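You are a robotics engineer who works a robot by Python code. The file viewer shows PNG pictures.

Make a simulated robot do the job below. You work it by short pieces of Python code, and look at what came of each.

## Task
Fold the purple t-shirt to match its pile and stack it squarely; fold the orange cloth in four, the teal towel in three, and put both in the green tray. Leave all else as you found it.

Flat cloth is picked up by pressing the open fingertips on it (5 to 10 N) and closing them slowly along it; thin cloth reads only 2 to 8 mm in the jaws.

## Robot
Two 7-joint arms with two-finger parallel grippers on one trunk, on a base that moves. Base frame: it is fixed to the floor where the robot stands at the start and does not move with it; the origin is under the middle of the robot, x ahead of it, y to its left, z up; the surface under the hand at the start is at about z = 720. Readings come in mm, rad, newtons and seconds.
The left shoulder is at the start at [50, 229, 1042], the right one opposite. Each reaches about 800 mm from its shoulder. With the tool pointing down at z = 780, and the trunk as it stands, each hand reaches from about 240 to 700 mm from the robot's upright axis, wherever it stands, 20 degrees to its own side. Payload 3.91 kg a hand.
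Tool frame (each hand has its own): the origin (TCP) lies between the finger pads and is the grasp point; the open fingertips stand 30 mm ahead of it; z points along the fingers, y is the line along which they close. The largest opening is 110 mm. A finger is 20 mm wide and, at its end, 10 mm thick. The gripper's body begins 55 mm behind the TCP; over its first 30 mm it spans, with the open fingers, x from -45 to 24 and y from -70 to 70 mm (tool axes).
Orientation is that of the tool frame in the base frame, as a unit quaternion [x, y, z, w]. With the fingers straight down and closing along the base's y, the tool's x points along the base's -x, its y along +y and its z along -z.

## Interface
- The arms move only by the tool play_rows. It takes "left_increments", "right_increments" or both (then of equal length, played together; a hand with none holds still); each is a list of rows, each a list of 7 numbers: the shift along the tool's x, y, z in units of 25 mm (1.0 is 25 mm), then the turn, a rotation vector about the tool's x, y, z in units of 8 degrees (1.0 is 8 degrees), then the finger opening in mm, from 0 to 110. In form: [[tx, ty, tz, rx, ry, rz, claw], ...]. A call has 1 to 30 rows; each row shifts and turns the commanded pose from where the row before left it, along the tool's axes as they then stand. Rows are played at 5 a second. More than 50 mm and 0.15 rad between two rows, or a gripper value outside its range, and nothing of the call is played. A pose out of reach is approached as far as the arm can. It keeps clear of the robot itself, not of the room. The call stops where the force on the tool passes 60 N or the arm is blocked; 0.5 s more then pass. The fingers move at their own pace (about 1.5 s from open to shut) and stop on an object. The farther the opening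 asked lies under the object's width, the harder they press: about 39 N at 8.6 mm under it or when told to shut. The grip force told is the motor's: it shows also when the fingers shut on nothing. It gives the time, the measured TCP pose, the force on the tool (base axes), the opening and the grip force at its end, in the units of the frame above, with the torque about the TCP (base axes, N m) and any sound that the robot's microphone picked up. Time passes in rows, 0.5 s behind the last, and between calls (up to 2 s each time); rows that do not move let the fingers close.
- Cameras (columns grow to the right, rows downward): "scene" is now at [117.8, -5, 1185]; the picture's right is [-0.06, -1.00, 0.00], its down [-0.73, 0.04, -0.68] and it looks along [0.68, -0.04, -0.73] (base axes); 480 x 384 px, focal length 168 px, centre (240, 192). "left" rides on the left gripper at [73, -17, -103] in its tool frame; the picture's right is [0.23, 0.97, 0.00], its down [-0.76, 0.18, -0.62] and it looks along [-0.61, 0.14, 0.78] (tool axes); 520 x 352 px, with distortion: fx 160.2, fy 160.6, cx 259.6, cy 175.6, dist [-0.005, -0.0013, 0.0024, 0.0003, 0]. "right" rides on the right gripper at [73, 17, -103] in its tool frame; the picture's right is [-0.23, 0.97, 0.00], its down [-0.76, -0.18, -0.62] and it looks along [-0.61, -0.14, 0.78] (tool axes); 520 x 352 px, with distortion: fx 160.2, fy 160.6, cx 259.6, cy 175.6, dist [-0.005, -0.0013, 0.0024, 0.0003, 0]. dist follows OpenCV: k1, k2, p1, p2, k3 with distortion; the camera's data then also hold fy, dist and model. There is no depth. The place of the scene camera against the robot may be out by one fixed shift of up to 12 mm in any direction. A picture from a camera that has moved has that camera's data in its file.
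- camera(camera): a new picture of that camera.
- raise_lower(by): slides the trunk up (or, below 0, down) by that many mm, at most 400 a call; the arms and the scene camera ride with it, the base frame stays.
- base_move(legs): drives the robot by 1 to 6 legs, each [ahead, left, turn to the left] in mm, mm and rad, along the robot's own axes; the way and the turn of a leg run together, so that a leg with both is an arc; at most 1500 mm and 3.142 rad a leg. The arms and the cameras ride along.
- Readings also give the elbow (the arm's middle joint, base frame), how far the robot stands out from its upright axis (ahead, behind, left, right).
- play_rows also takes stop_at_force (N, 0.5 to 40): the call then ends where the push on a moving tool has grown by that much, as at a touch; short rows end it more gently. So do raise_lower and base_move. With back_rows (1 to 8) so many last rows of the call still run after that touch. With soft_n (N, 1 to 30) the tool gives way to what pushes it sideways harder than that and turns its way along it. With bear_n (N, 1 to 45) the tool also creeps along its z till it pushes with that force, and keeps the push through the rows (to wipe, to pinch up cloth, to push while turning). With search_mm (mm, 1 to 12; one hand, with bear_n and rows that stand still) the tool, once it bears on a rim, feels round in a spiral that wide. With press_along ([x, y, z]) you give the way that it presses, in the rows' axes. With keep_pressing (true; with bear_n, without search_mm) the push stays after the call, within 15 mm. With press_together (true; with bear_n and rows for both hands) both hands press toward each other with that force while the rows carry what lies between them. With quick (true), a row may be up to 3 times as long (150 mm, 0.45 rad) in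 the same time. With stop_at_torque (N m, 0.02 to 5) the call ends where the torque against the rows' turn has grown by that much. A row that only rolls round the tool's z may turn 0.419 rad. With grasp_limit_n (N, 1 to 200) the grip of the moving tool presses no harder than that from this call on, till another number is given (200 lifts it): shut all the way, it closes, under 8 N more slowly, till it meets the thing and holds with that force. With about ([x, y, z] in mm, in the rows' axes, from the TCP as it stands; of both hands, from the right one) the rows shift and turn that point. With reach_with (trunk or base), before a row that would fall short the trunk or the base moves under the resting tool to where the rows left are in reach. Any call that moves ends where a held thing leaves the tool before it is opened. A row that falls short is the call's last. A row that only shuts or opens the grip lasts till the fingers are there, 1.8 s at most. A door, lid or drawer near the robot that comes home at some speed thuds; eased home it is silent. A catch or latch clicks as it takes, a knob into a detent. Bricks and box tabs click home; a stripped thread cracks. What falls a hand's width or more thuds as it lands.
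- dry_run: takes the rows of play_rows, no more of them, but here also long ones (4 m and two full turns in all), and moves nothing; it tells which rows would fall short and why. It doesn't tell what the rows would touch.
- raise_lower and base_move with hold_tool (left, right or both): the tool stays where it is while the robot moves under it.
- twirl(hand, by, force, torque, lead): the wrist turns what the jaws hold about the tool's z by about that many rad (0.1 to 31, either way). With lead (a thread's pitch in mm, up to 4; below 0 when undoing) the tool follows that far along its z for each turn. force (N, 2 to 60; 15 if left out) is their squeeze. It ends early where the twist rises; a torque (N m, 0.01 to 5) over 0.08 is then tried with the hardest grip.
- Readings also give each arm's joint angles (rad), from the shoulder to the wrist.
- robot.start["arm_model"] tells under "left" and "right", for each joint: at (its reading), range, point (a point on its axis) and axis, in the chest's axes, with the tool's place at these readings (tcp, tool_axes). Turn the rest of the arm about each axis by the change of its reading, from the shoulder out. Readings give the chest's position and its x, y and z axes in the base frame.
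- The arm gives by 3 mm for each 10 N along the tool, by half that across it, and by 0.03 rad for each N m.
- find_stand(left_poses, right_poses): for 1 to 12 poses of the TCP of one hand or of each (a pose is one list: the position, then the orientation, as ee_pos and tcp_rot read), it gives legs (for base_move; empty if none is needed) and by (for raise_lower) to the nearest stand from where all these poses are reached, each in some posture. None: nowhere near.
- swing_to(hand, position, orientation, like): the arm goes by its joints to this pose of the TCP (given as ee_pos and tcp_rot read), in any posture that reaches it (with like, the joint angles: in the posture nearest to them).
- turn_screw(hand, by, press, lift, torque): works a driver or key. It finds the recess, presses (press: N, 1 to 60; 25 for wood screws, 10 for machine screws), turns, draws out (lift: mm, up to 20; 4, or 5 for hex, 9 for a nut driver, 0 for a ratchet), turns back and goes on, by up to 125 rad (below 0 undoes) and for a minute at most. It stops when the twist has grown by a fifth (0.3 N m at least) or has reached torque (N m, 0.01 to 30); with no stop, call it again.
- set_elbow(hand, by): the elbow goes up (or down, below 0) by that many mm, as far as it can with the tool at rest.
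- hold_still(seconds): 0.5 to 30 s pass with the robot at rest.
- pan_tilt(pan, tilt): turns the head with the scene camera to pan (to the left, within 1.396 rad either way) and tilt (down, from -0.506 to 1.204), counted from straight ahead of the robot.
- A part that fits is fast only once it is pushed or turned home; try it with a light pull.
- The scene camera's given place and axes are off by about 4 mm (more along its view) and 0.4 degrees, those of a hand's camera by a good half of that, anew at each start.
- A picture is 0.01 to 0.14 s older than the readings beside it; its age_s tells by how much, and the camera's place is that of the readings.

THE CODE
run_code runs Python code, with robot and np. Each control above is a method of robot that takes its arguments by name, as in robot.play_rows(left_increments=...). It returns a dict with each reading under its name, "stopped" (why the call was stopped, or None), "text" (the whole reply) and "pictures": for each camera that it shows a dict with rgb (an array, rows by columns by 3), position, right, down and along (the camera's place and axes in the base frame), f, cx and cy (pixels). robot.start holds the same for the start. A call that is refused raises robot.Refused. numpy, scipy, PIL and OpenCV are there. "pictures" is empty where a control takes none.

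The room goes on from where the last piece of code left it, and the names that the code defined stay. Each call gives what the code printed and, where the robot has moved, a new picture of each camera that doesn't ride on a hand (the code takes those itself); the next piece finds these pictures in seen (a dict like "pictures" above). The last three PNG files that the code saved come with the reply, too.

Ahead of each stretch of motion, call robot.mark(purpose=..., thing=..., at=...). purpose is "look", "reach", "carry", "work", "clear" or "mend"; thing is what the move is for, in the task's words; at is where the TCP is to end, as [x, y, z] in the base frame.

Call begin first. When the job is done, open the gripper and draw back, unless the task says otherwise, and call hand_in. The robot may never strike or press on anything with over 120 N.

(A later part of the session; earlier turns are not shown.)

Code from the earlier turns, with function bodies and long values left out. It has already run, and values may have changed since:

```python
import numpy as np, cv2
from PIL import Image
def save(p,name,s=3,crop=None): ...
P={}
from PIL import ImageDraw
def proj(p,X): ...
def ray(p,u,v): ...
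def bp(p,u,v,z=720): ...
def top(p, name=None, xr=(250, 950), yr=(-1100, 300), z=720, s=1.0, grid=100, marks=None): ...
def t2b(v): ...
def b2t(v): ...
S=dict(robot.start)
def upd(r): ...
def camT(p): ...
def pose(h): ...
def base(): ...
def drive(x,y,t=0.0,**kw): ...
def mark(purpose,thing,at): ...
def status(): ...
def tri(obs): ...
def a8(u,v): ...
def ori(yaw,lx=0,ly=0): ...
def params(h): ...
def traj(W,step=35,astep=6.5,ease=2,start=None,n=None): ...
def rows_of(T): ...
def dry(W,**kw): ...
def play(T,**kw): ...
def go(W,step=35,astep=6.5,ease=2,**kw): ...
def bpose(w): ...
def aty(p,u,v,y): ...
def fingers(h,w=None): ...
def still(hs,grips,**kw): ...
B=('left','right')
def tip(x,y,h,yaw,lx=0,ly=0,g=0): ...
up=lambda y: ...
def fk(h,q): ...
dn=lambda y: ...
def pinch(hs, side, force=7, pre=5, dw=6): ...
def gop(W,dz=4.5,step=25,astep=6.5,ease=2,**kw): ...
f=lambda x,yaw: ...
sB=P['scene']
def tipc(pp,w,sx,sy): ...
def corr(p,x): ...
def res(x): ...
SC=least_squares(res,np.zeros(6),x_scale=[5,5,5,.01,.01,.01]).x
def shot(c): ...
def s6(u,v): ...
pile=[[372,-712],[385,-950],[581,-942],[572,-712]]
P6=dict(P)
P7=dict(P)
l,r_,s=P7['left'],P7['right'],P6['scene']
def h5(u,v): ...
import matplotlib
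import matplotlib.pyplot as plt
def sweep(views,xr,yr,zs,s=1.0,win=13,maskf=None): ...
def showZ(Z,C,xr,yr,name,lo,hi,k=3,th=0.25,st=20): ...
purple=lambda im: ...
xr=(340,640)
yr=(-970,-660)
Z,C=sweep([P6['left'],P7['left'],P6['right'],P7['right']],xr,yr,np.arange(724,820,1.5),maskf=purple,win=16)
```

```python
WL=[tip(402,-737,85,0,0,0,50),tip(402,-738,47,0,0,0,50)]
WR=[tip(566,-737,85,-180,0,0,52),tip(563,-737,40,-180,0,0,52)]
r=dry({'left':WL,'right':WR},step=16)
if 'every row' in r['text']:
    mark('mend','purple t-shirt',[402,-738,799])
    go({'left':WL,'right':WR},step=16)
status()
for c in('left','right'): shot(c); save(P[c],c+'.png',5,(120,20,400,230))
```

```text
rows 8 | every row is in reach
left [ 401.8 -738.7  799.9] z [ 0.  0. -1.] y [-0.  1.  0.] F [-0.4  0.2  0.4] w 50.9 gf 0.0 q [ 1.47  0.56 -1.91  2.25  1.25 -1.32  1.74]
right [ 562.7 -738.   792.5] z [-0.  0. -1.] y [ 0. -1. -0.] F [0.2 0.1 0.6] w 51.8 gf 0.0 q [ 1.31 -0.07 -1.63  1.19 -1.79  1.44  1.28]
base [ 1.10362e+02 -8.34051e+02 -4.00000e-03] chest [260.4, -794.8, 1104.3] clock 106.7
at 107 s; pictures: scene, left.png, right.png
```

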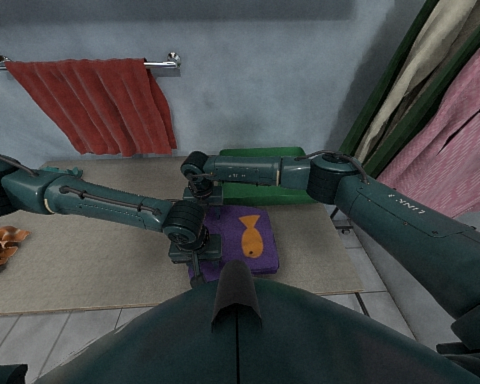

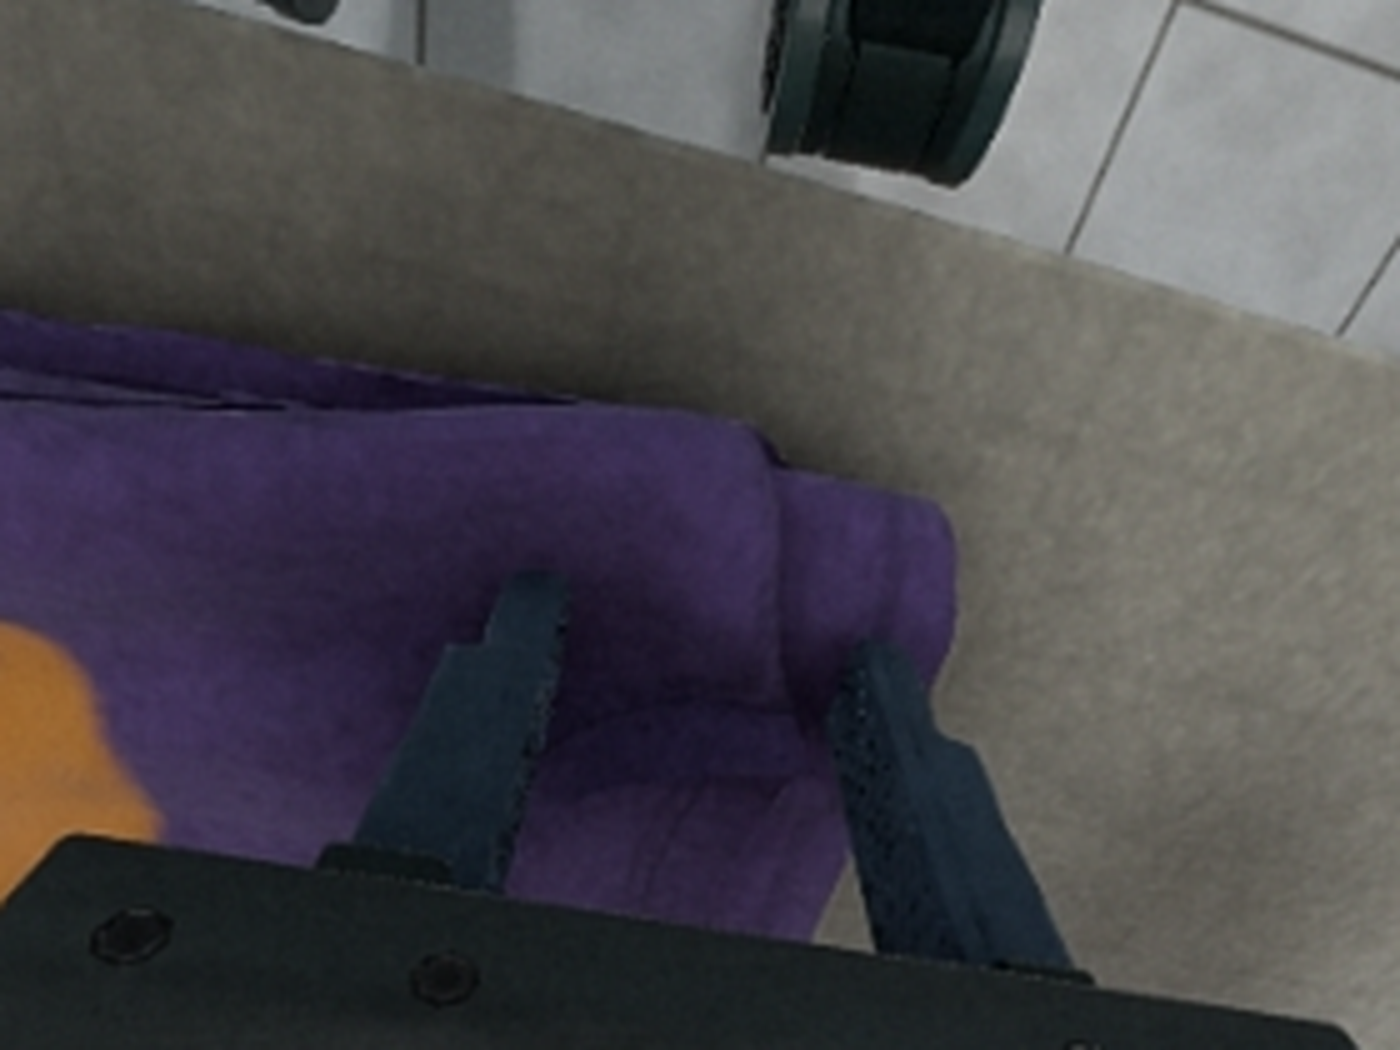

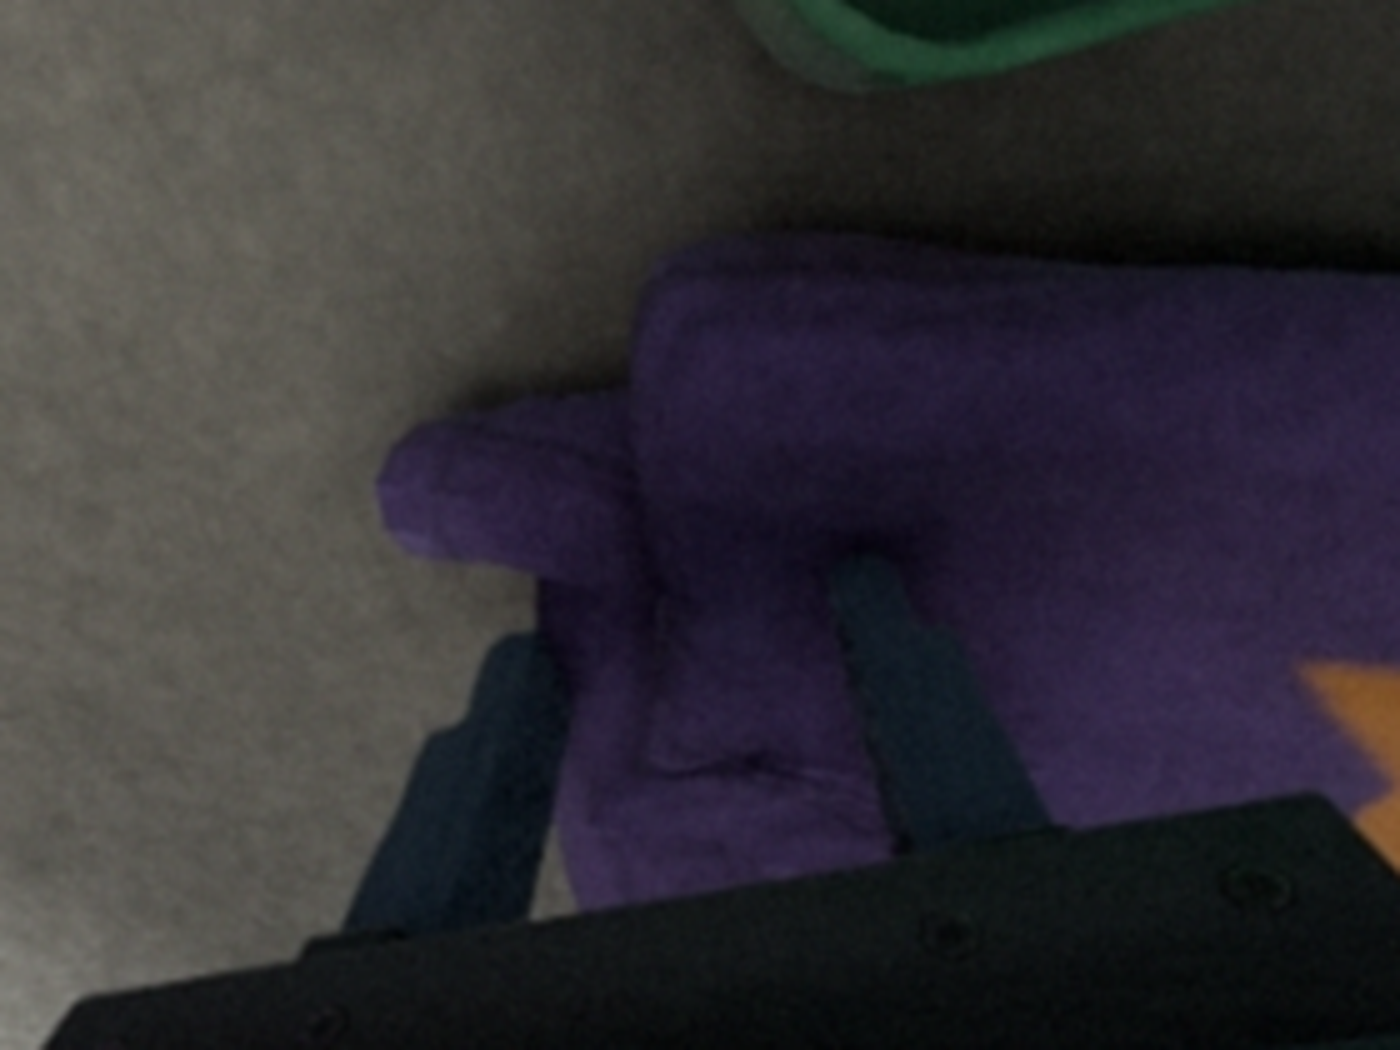

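```python
WL=[tip(402,-744,49,0,0,0,38),tip(402,-752,47,0,0,0,22),tip(402,-761,47,0,0,0,0)]
WR=[tip(563,-744,45,-180,0,0,38),tip(563,-752,42,-180,0,0,22),tip(563,-761,41,-180,0,0,0)]
go({'left':WL,'right':WR},step=3,ease=1)
still(B,[0,0]); status()
for c in('left','right'): shot(c); save(P[c],c+'.png',5,(120,20,400,230))
```

```text
left [ 402.1 -760.9  798.8] z [-0. -0. -1.] y [-0.  1. -0.] F [0.3 0.4 0.6] w 3.8 gf 6.4 q [ 1.45  0.48 -1.89  2.21  1.25 -1.33  1.78]
right [ 562.8 -760.2  793.6] z [ 0. -0. -1.] y [ 0. -1.  0.] F [0.1 0.1 1.1] w 2.8 gf 38.9 q [ 1.32  0.01 -1.63  1.28 -1.8   1.44  1.3 ]
base [ 1.10344e+02 -8.34149e+02 -4.00000e-03] chest [260.3, -794.7, 1104.3] clock 109.7
at 110 s; pictures: scene, left.png, right.png
```

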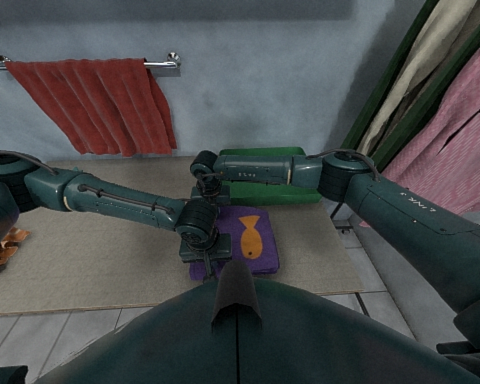

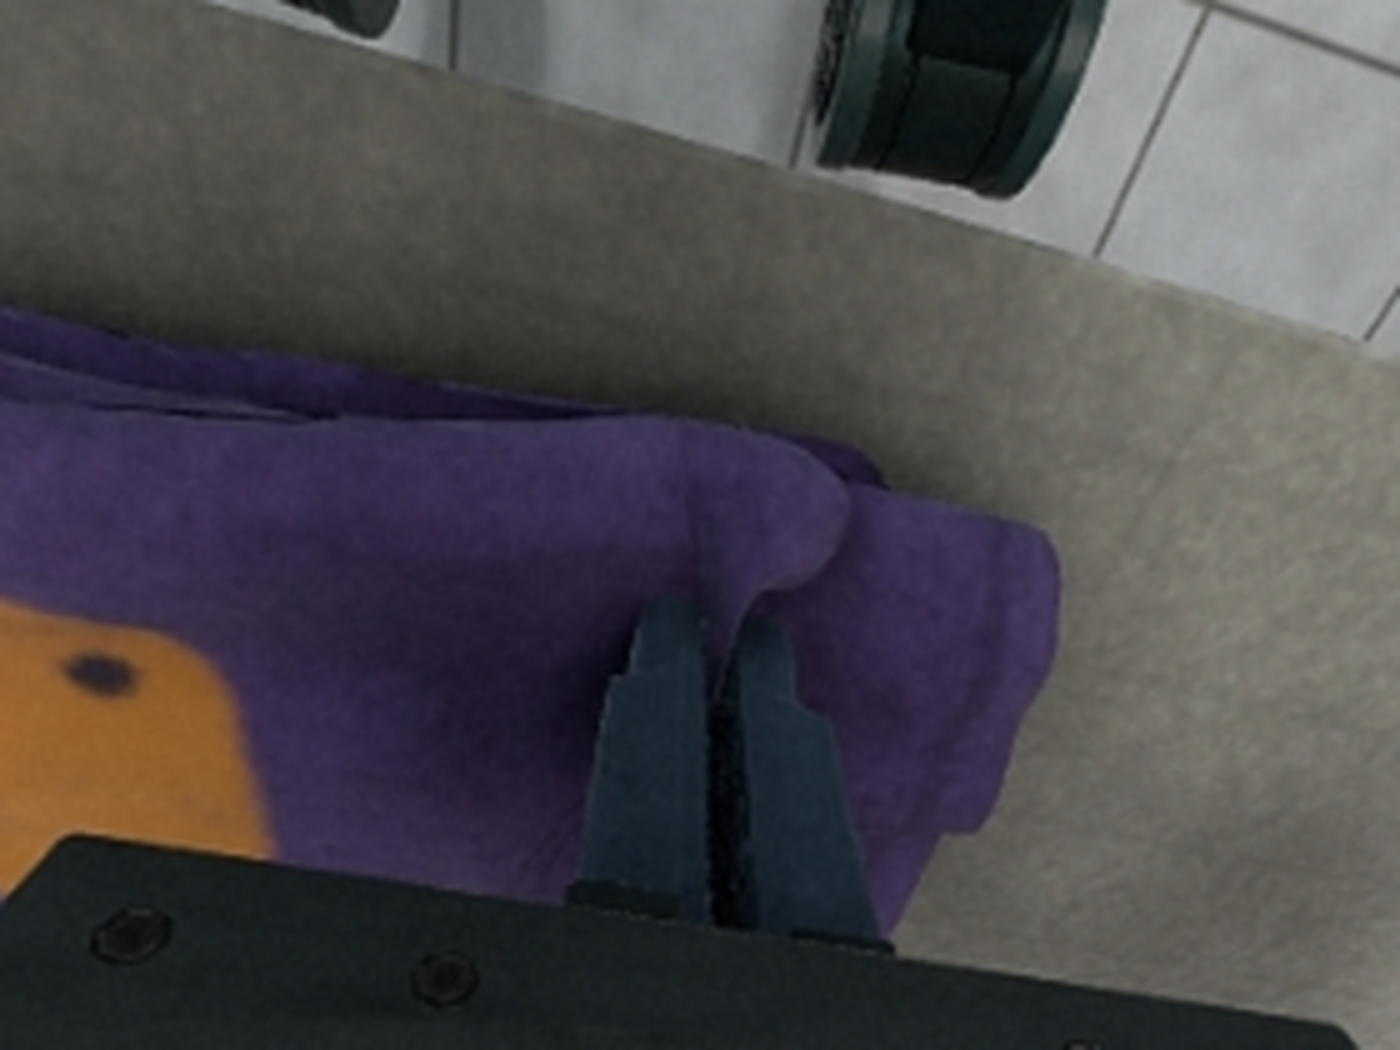

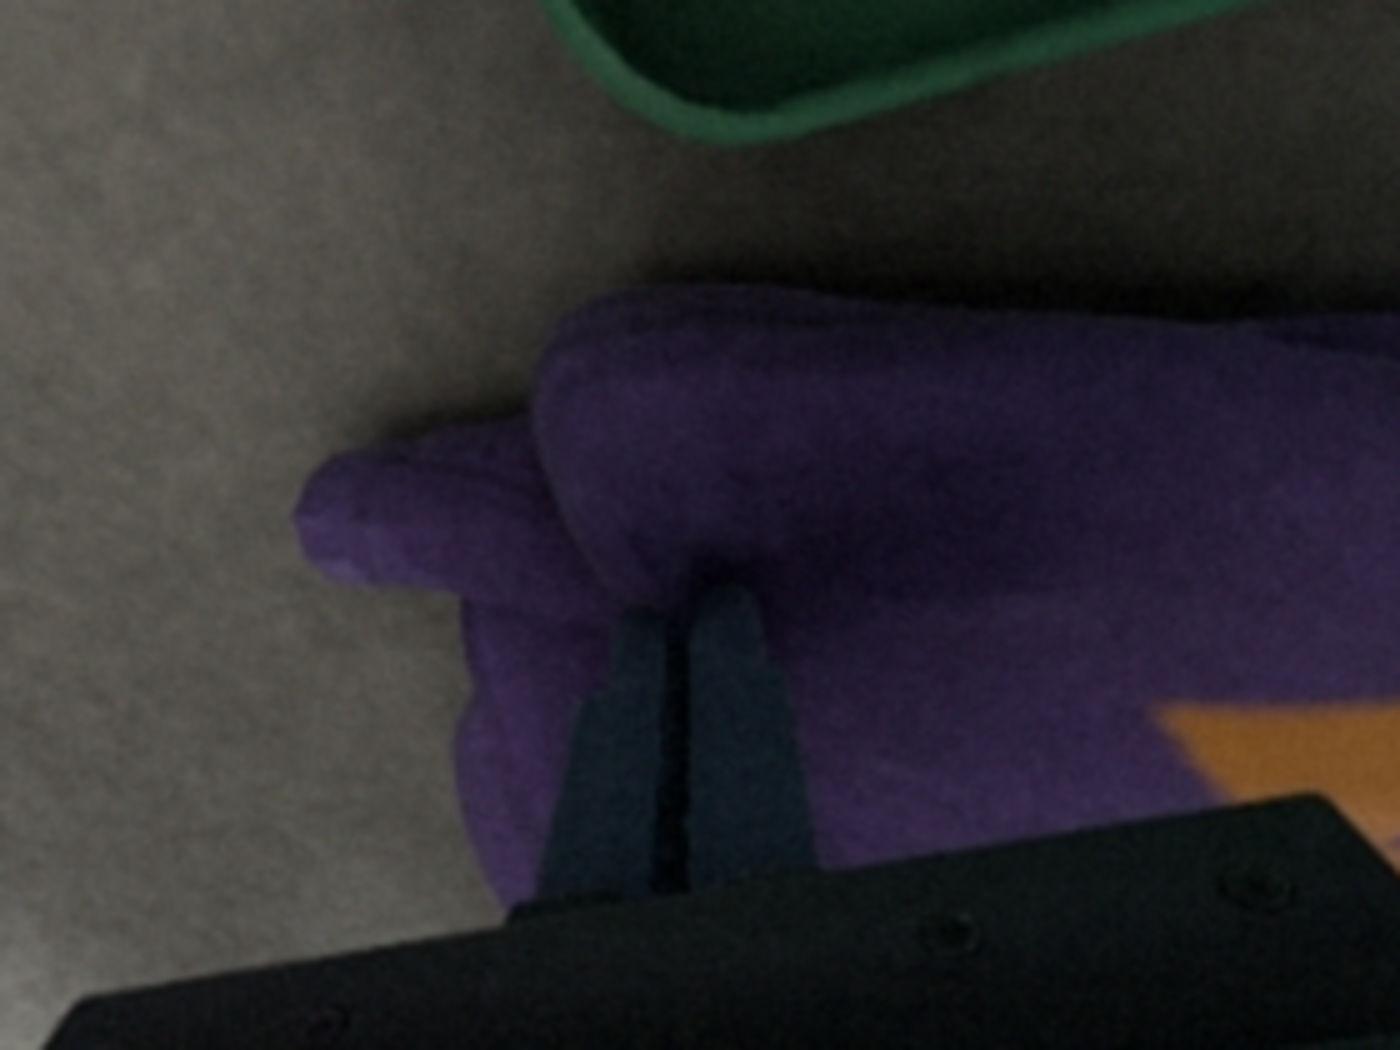

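```python
WL=[tip(402,-770,85,0,0,0),tip(402,-790,125,0,0,0)]
WR=[tip(561,-770,82,-180,0,0),tip(560,-790,123,-180,0,0)]
go({'left':WL,'right':WR},step=18); status()
for c in('left','right'): shot(c); save(P[c],c+'.png',4,(110,10,410,230))
shot('scene');save(P['scene'],'scene.png',6,(140,170,320,300))
```

```text
left [ 401.9 -790.1  877.7] z [ 0.  0. -1.] y [-0.  1.  0.] F [-0.1  0.   0. ] w 3.8 gf 6.0 q [ 1.58  0.4  -1.73  2.21  1.49 -1.44  1.82]
right [ 560.1 -789.7  874.6] z [ 0.  0. -1.] y [ 0. -1.  0.] F [-0.1 -0.1 -0.1] w 2.8 gf 38.7 q [ 1.44  0.13 -1.54  1.46 -1.7   1.57  1.33]
base [ 1.10362e+02 -8.34051e+02 -4.00000e-03] chest [260.3, -794.9, 1107.5] clock 111.4
at 112 s; pictures: scene, left.png, right.png, scene.png
```

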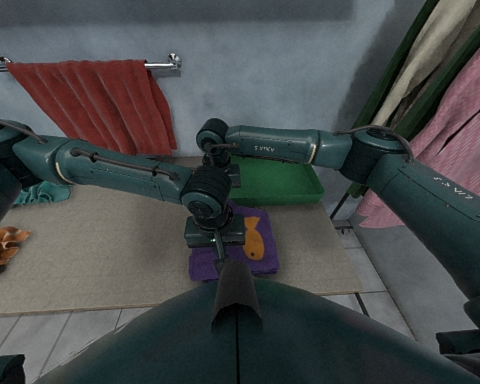

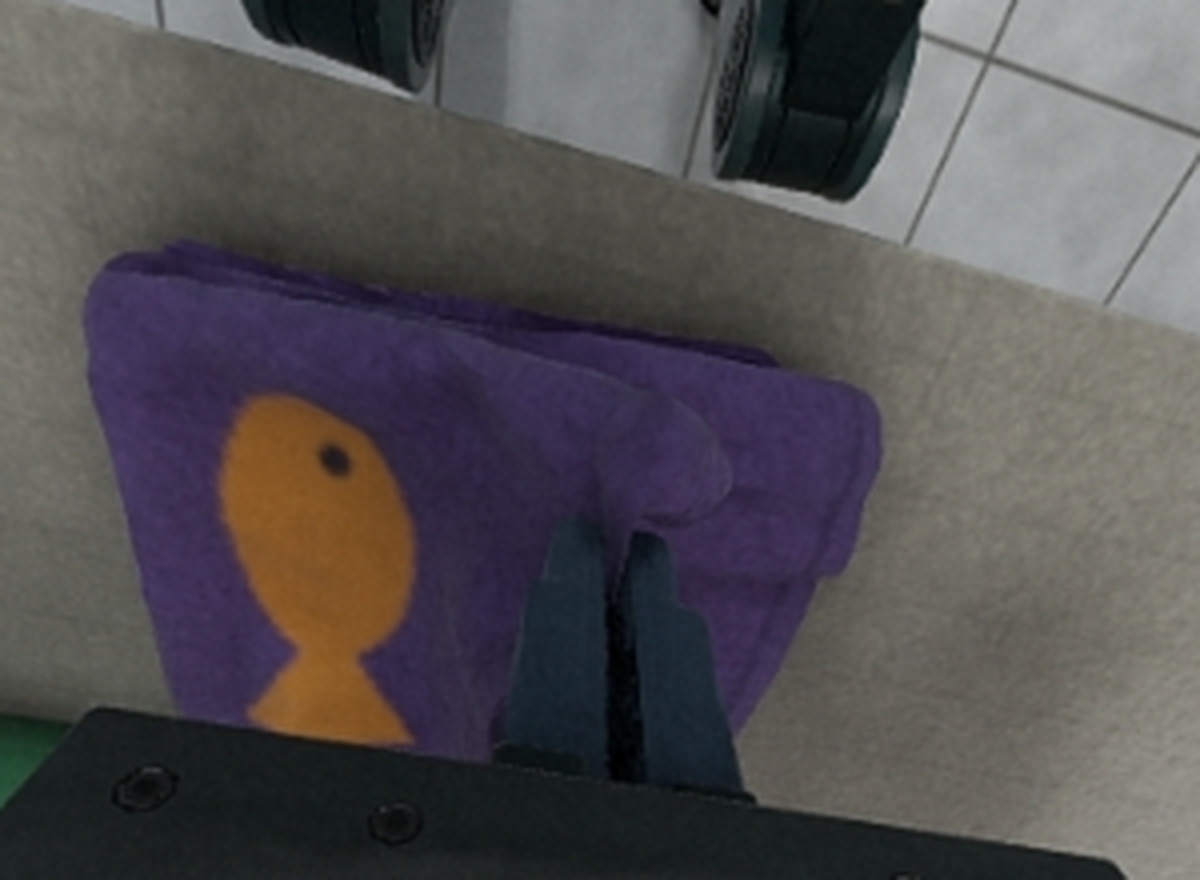

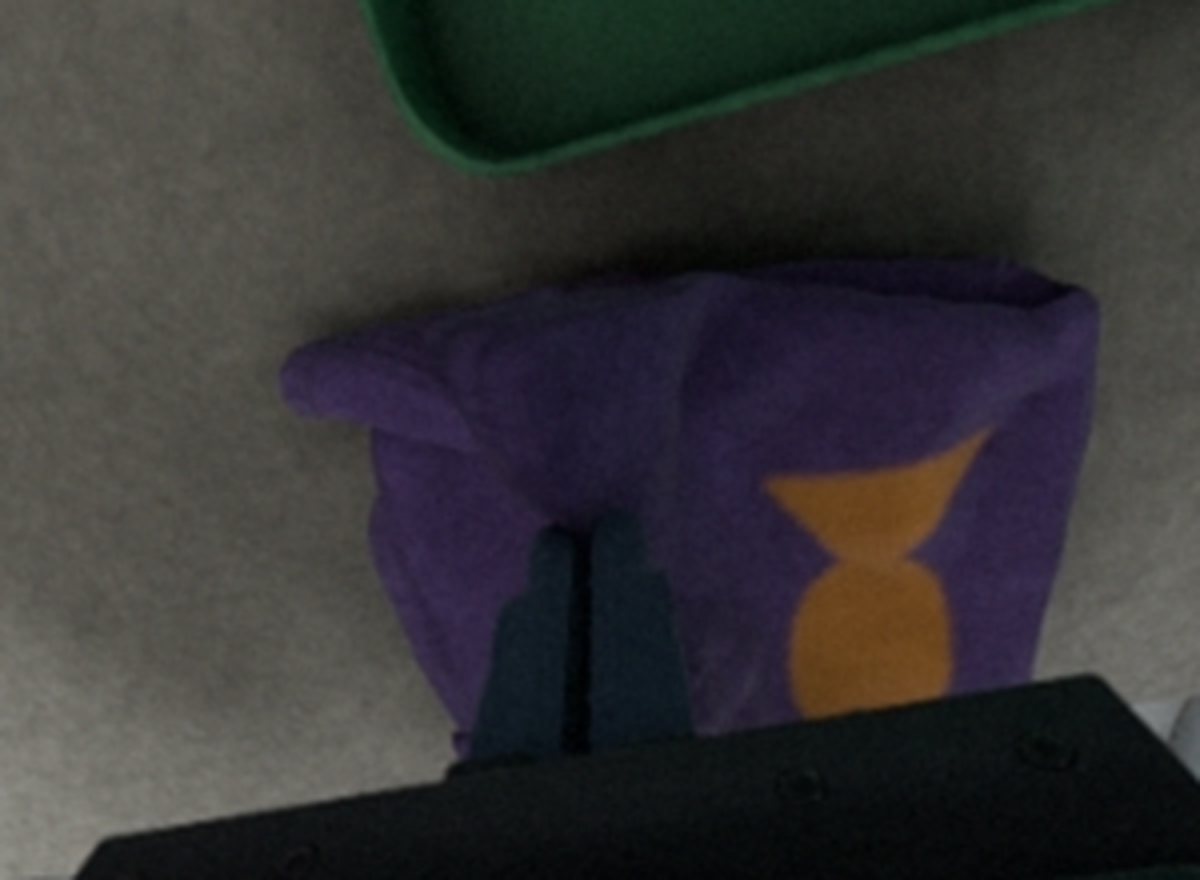

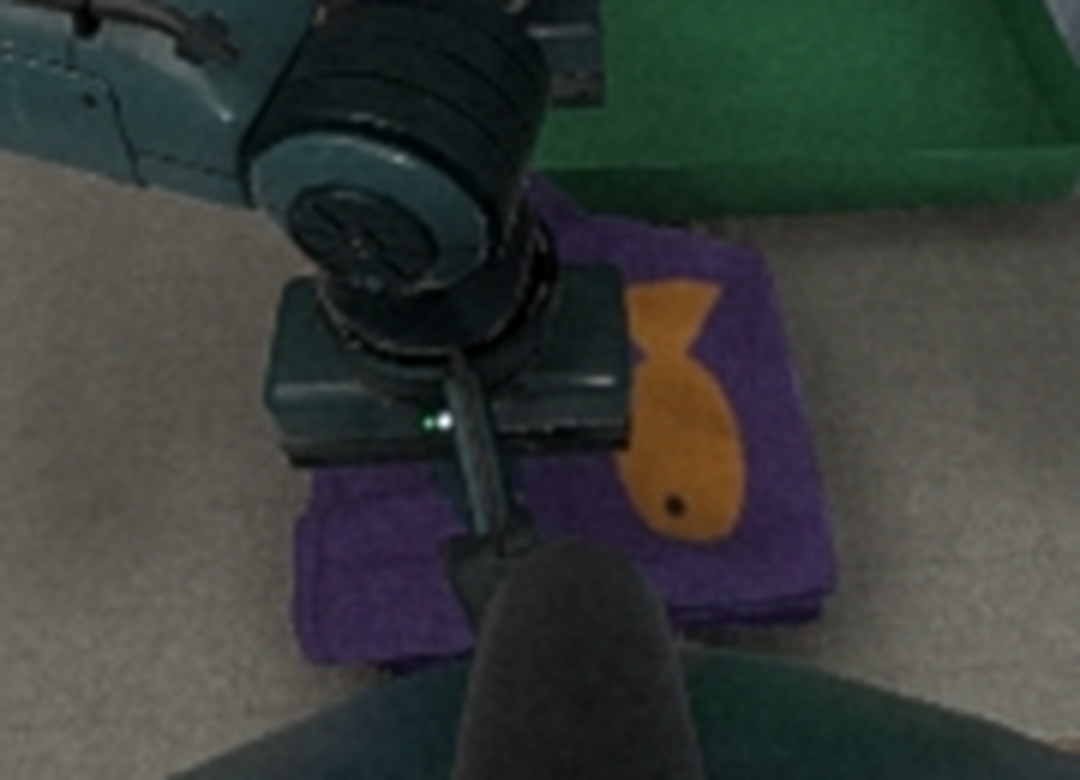

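```python
WL=[tip(403,-835,178,0,0,0),tip(404,-895,203,0,0,0)]
WR=[tip(560,-835,178,-180,0,0),tip(560,-895,203,-180,0,0)]
go({'left':WL,'right':WR},step=22)
drive(110,-942,0); status(); print(b2t(S['right_elbow']))
WL=[tip(408,-1068,148,0,0,0),tip(410,-1115,76,0,0,0),tip(411,-1135,20,0,0,0)]
WR=[tip(562,-1064,148,-180,0,3),tip(564,-1110,76,-180,0,6),tip(565,-1130,20,-180,0,8)]
r=dry({'left':WL,'right':WR},step=20)
for c in('left','right'): shot(c); save(P[c],c+'.png',2.5)
shot('scene');save(P['scene'],'scene.png',3)
```

```text
left [  404.7 -1000.1   954.6] z [-0.   -0.01 -1.  ] y [-0.01  1.   -0.01] F [ 0.   0.2 -0.1] w 3.8 gf 5.5 q [ 1.7   0.06 -1.55  1.92  1.7  -1.55  1.86]
right [  559.9 -1000.5   954.9] z [ 0. -0. -1.] y [ 0. -1.  0.] F [ 0.3 -0.3  0.2] w 2.8 gf 39.1 q [ 1.55  0.44 -1.43  1.71 -1.57  1.7   1.27]
base [ 1.10016e+02 -9.32616e+02  5.00000e-03] chest [280.0, -899.9, 1107.2] clock 115.9
[  452.08095062 -1278.94879651  1105.        ]
rows 14 | every row is in reach
at 116 s; pictures: scene, left.png, right.png, scene.png
```

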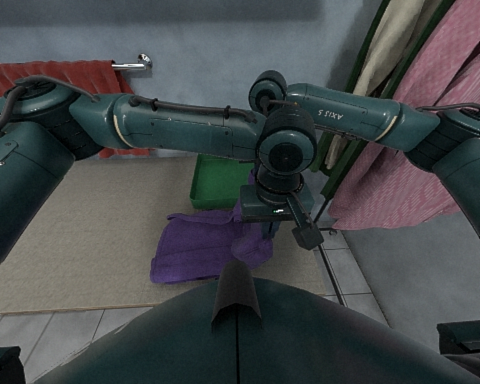

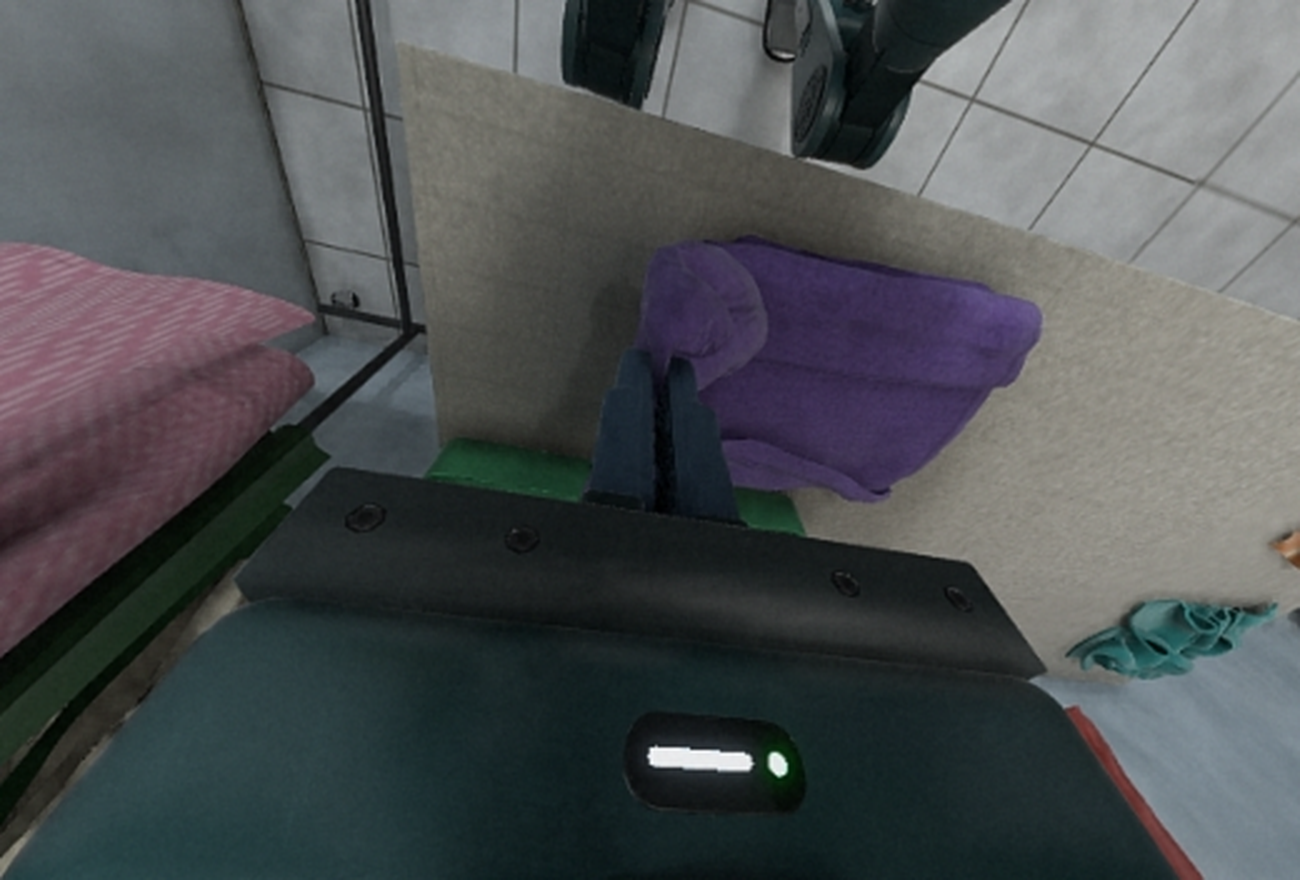

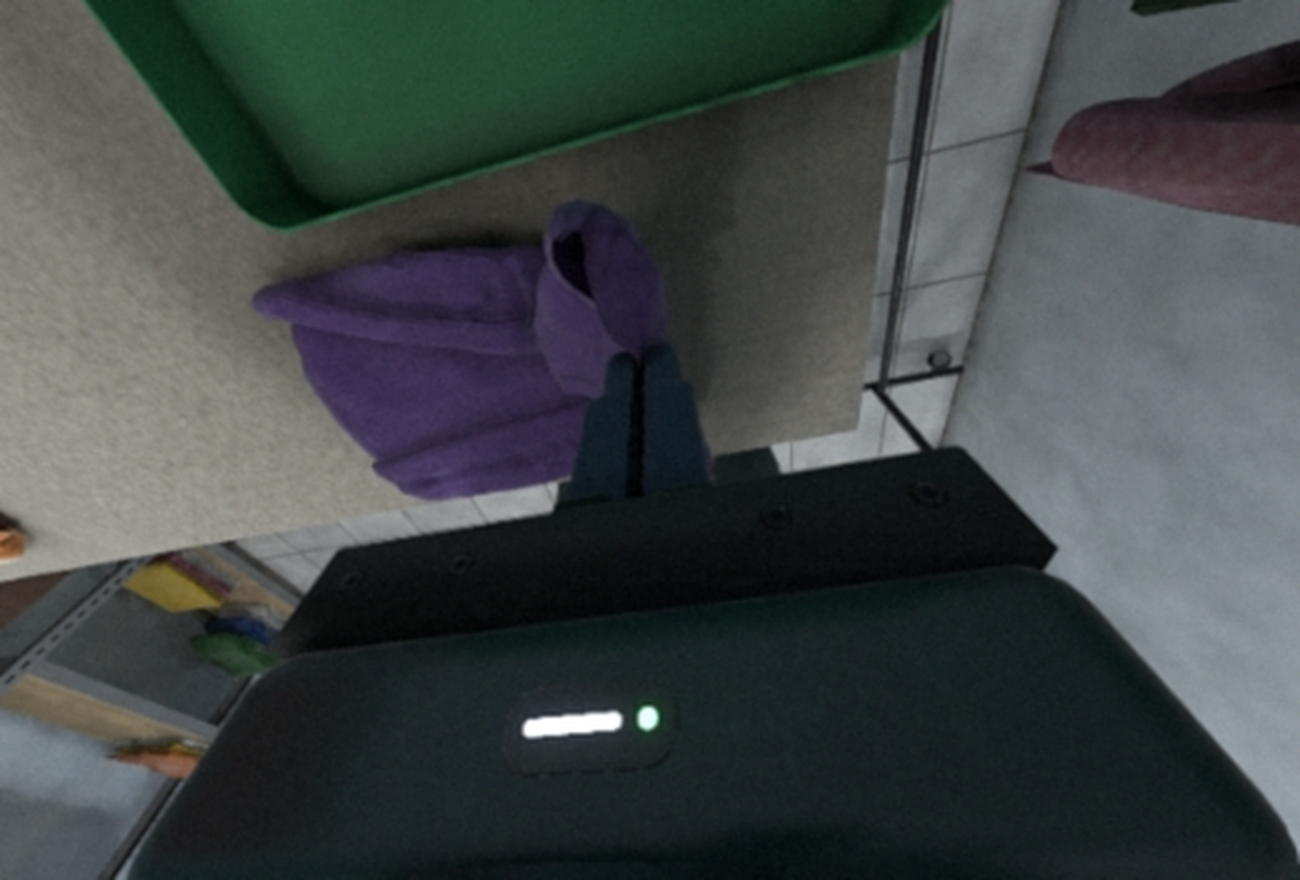

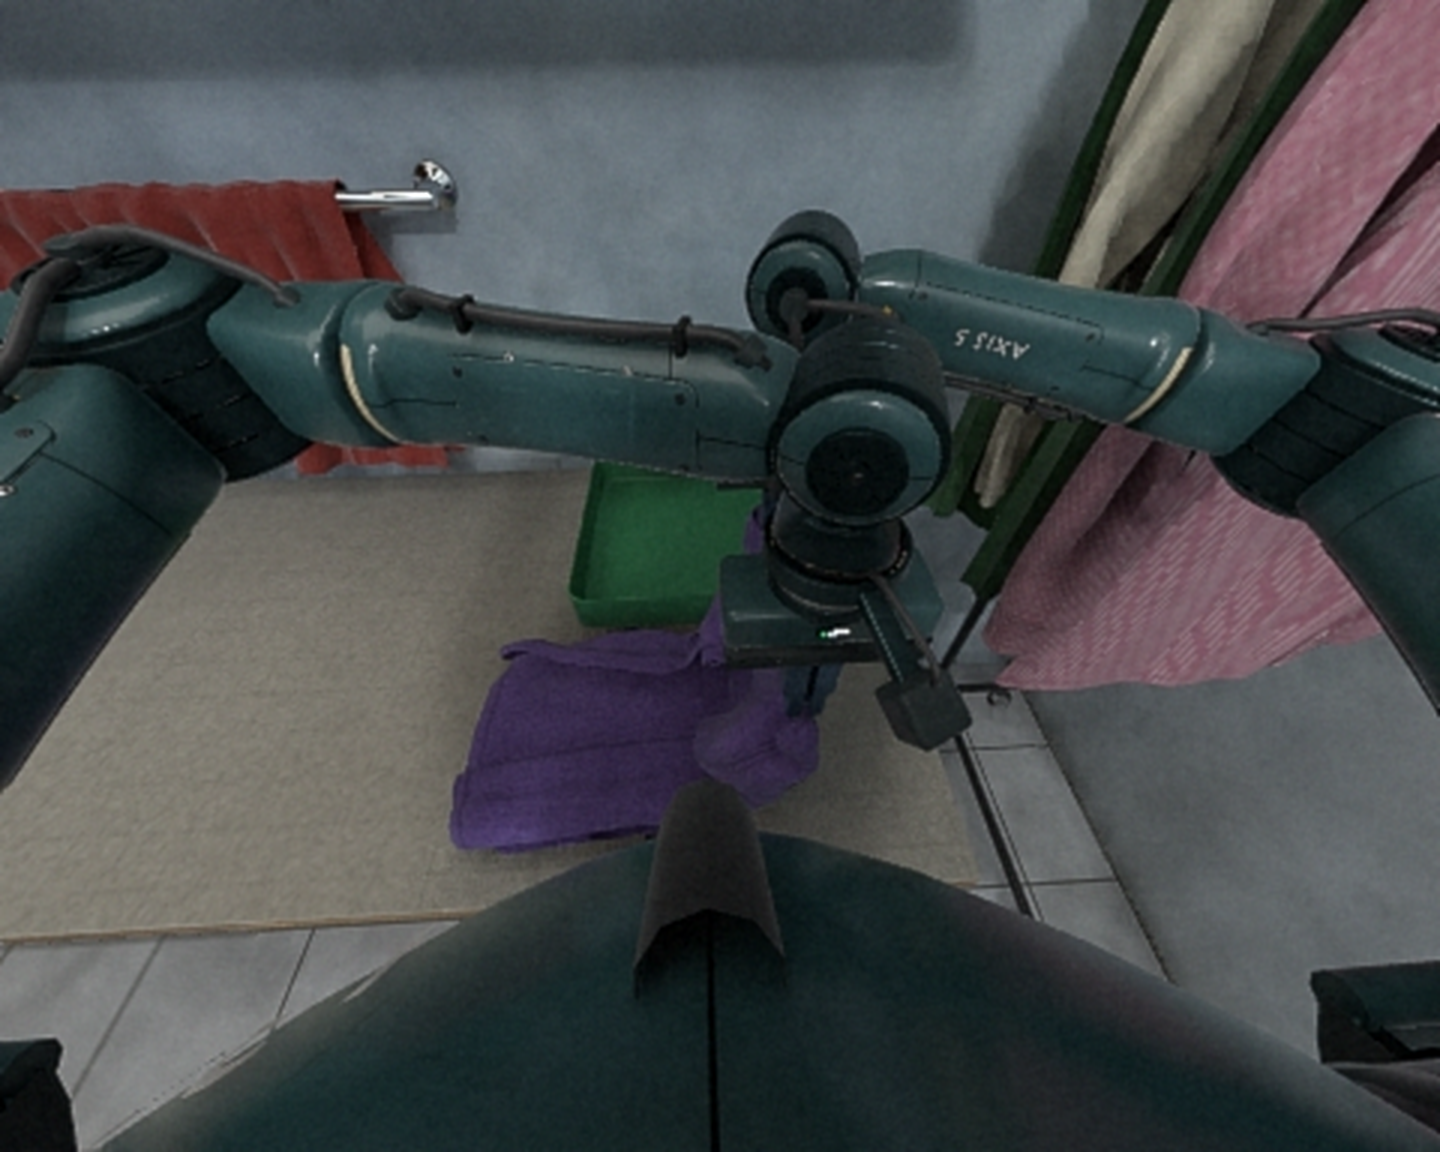

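```python
l,r_,s=P['left'],P['right'],P['scene']
print('tip',tri([(l,315/2.5,318/2.5),(r_,1026/2.5,170/2.5),(s,995/3,682/3)]))
for u,v in[(20,243),(130,272),(230,282)]: print('hem',bp(l,u/2.5,v/2.5,695).round())
for u,v in[(1150,193),(1295,222)]: print('R',[bp(r_,u/2.5,v/2.5,z).round() for z in(700,800,900)])
for u,v in[(1200,680),(1370,640)]: print('S',bp(s,u/3,v/3,695).round())
def atx(p,u,v,x):
    d=ray(p,u,v); return (p['position']+d*(x-p['position'][0])/d[0]).round(0)
for u,v in[(1100,430),(1190,300),(1260,170),(1370,0),(1280,315),(1438,140)]: print('edge',[atx(s,u/3,v/3,x) for x in(520,580)])
print('prev',tri([(s,1305/3,315/3),(sB if False else corr(sB,SC),1345/3,415/3)]))
```

```text
tip (array([  543.2, -1291.8,   694.6]), [[-0.0, -0.3], [-0.0, -0.0], [-0.0, -0.2]])
hem [  528. -1524.   695.]
hem [  535. -1442.   695.]
hem [  525. -1358.   695.]
R [array([  508., -1387.,   700.]), array([  543., -1285.,   800.]), array([  578., -1182.,   900.])]
R [array([  460., -1516.,   700.]), array([  509., -1377.,   800.]), array([  557., -1238.,   900.])]
S [  531. -1546.   695.]
S [  577. -1810.   695.]
edge [array([  520., -1207.,  1064.]), array([  580., -1263.,  1026.])]
edge [array([  520., -1213.,  1145.]), array([  580., -1270.,  1124.])]
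edge [array([  520., -1208.,  1202.]), array([  580., -1264.,  1193.])]
edge [array([  520., -1210.,  1255.]), array([  580., -1267.,  1257.])]
edge [array([  520., -1273.,  1136.]), array([  580., -1342.,  1112.])]
edge [array([  520., -1285.,  1212.]), array([  580., -1357.,  1204.])]
prev (array([  357. , -1059.3,  1181.1]), [[-55.7, 24.6], [57.8, -18.7]])
at 116 s; pictures: none, as the robot has not moved
```

```python
WL=[tip(408,-1068,148,0,0,0),tip(410,-1115,76,0,0,0),tip(411,-1135,22,0,0,0)]
WR=[tip(562,-1064,148,-180,4,0),tip(564,-1110,76,-180,7,0),tip(565,-1130,22,-180,7,0)]
r=dry({'left':WL,'right':WR},step=20)
if 'every row' in r['text']: go({'left':WL,'right':WR},step=20,stop_at_force=8)
status(); print(b2t(S['right_elbow']))
for c in('left','right'): shot(c); save(P[c],c+'.png',2.5)
shot('scene');save(P['scene'],'scene.png',3)
```

```text
rows 14 | every row is in reach
left [  410.8 -1135.3   773.3] z [ 0.  0. -1.] y [0. 1. 0.] F [0.2 0.4 0.4] w 3.8 gf 5.9 q [ 1.35 -0.41 -1.87  1.26  1.44 -1.31  1.71]
right [  561.  -1130.3   773.9] z [ 0.12  0.   -0.99] y [ 0. -1. -0.] F [0.1 0.6 0.2] w 2.8 gf 38.7 q [ 1.22  0.82 -1.6   1.83 -1.99  1.31  1.08]
base [ 1.10061e+02 -9.32929e+02  5.00000e-03] chest [279.8, -900.6, 1108.0] clock 126.1
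[  376.96405827 -1376.05673894  1030.2       ]
at 126 s; pictures: scene, left.png, right.png, scene.png
```

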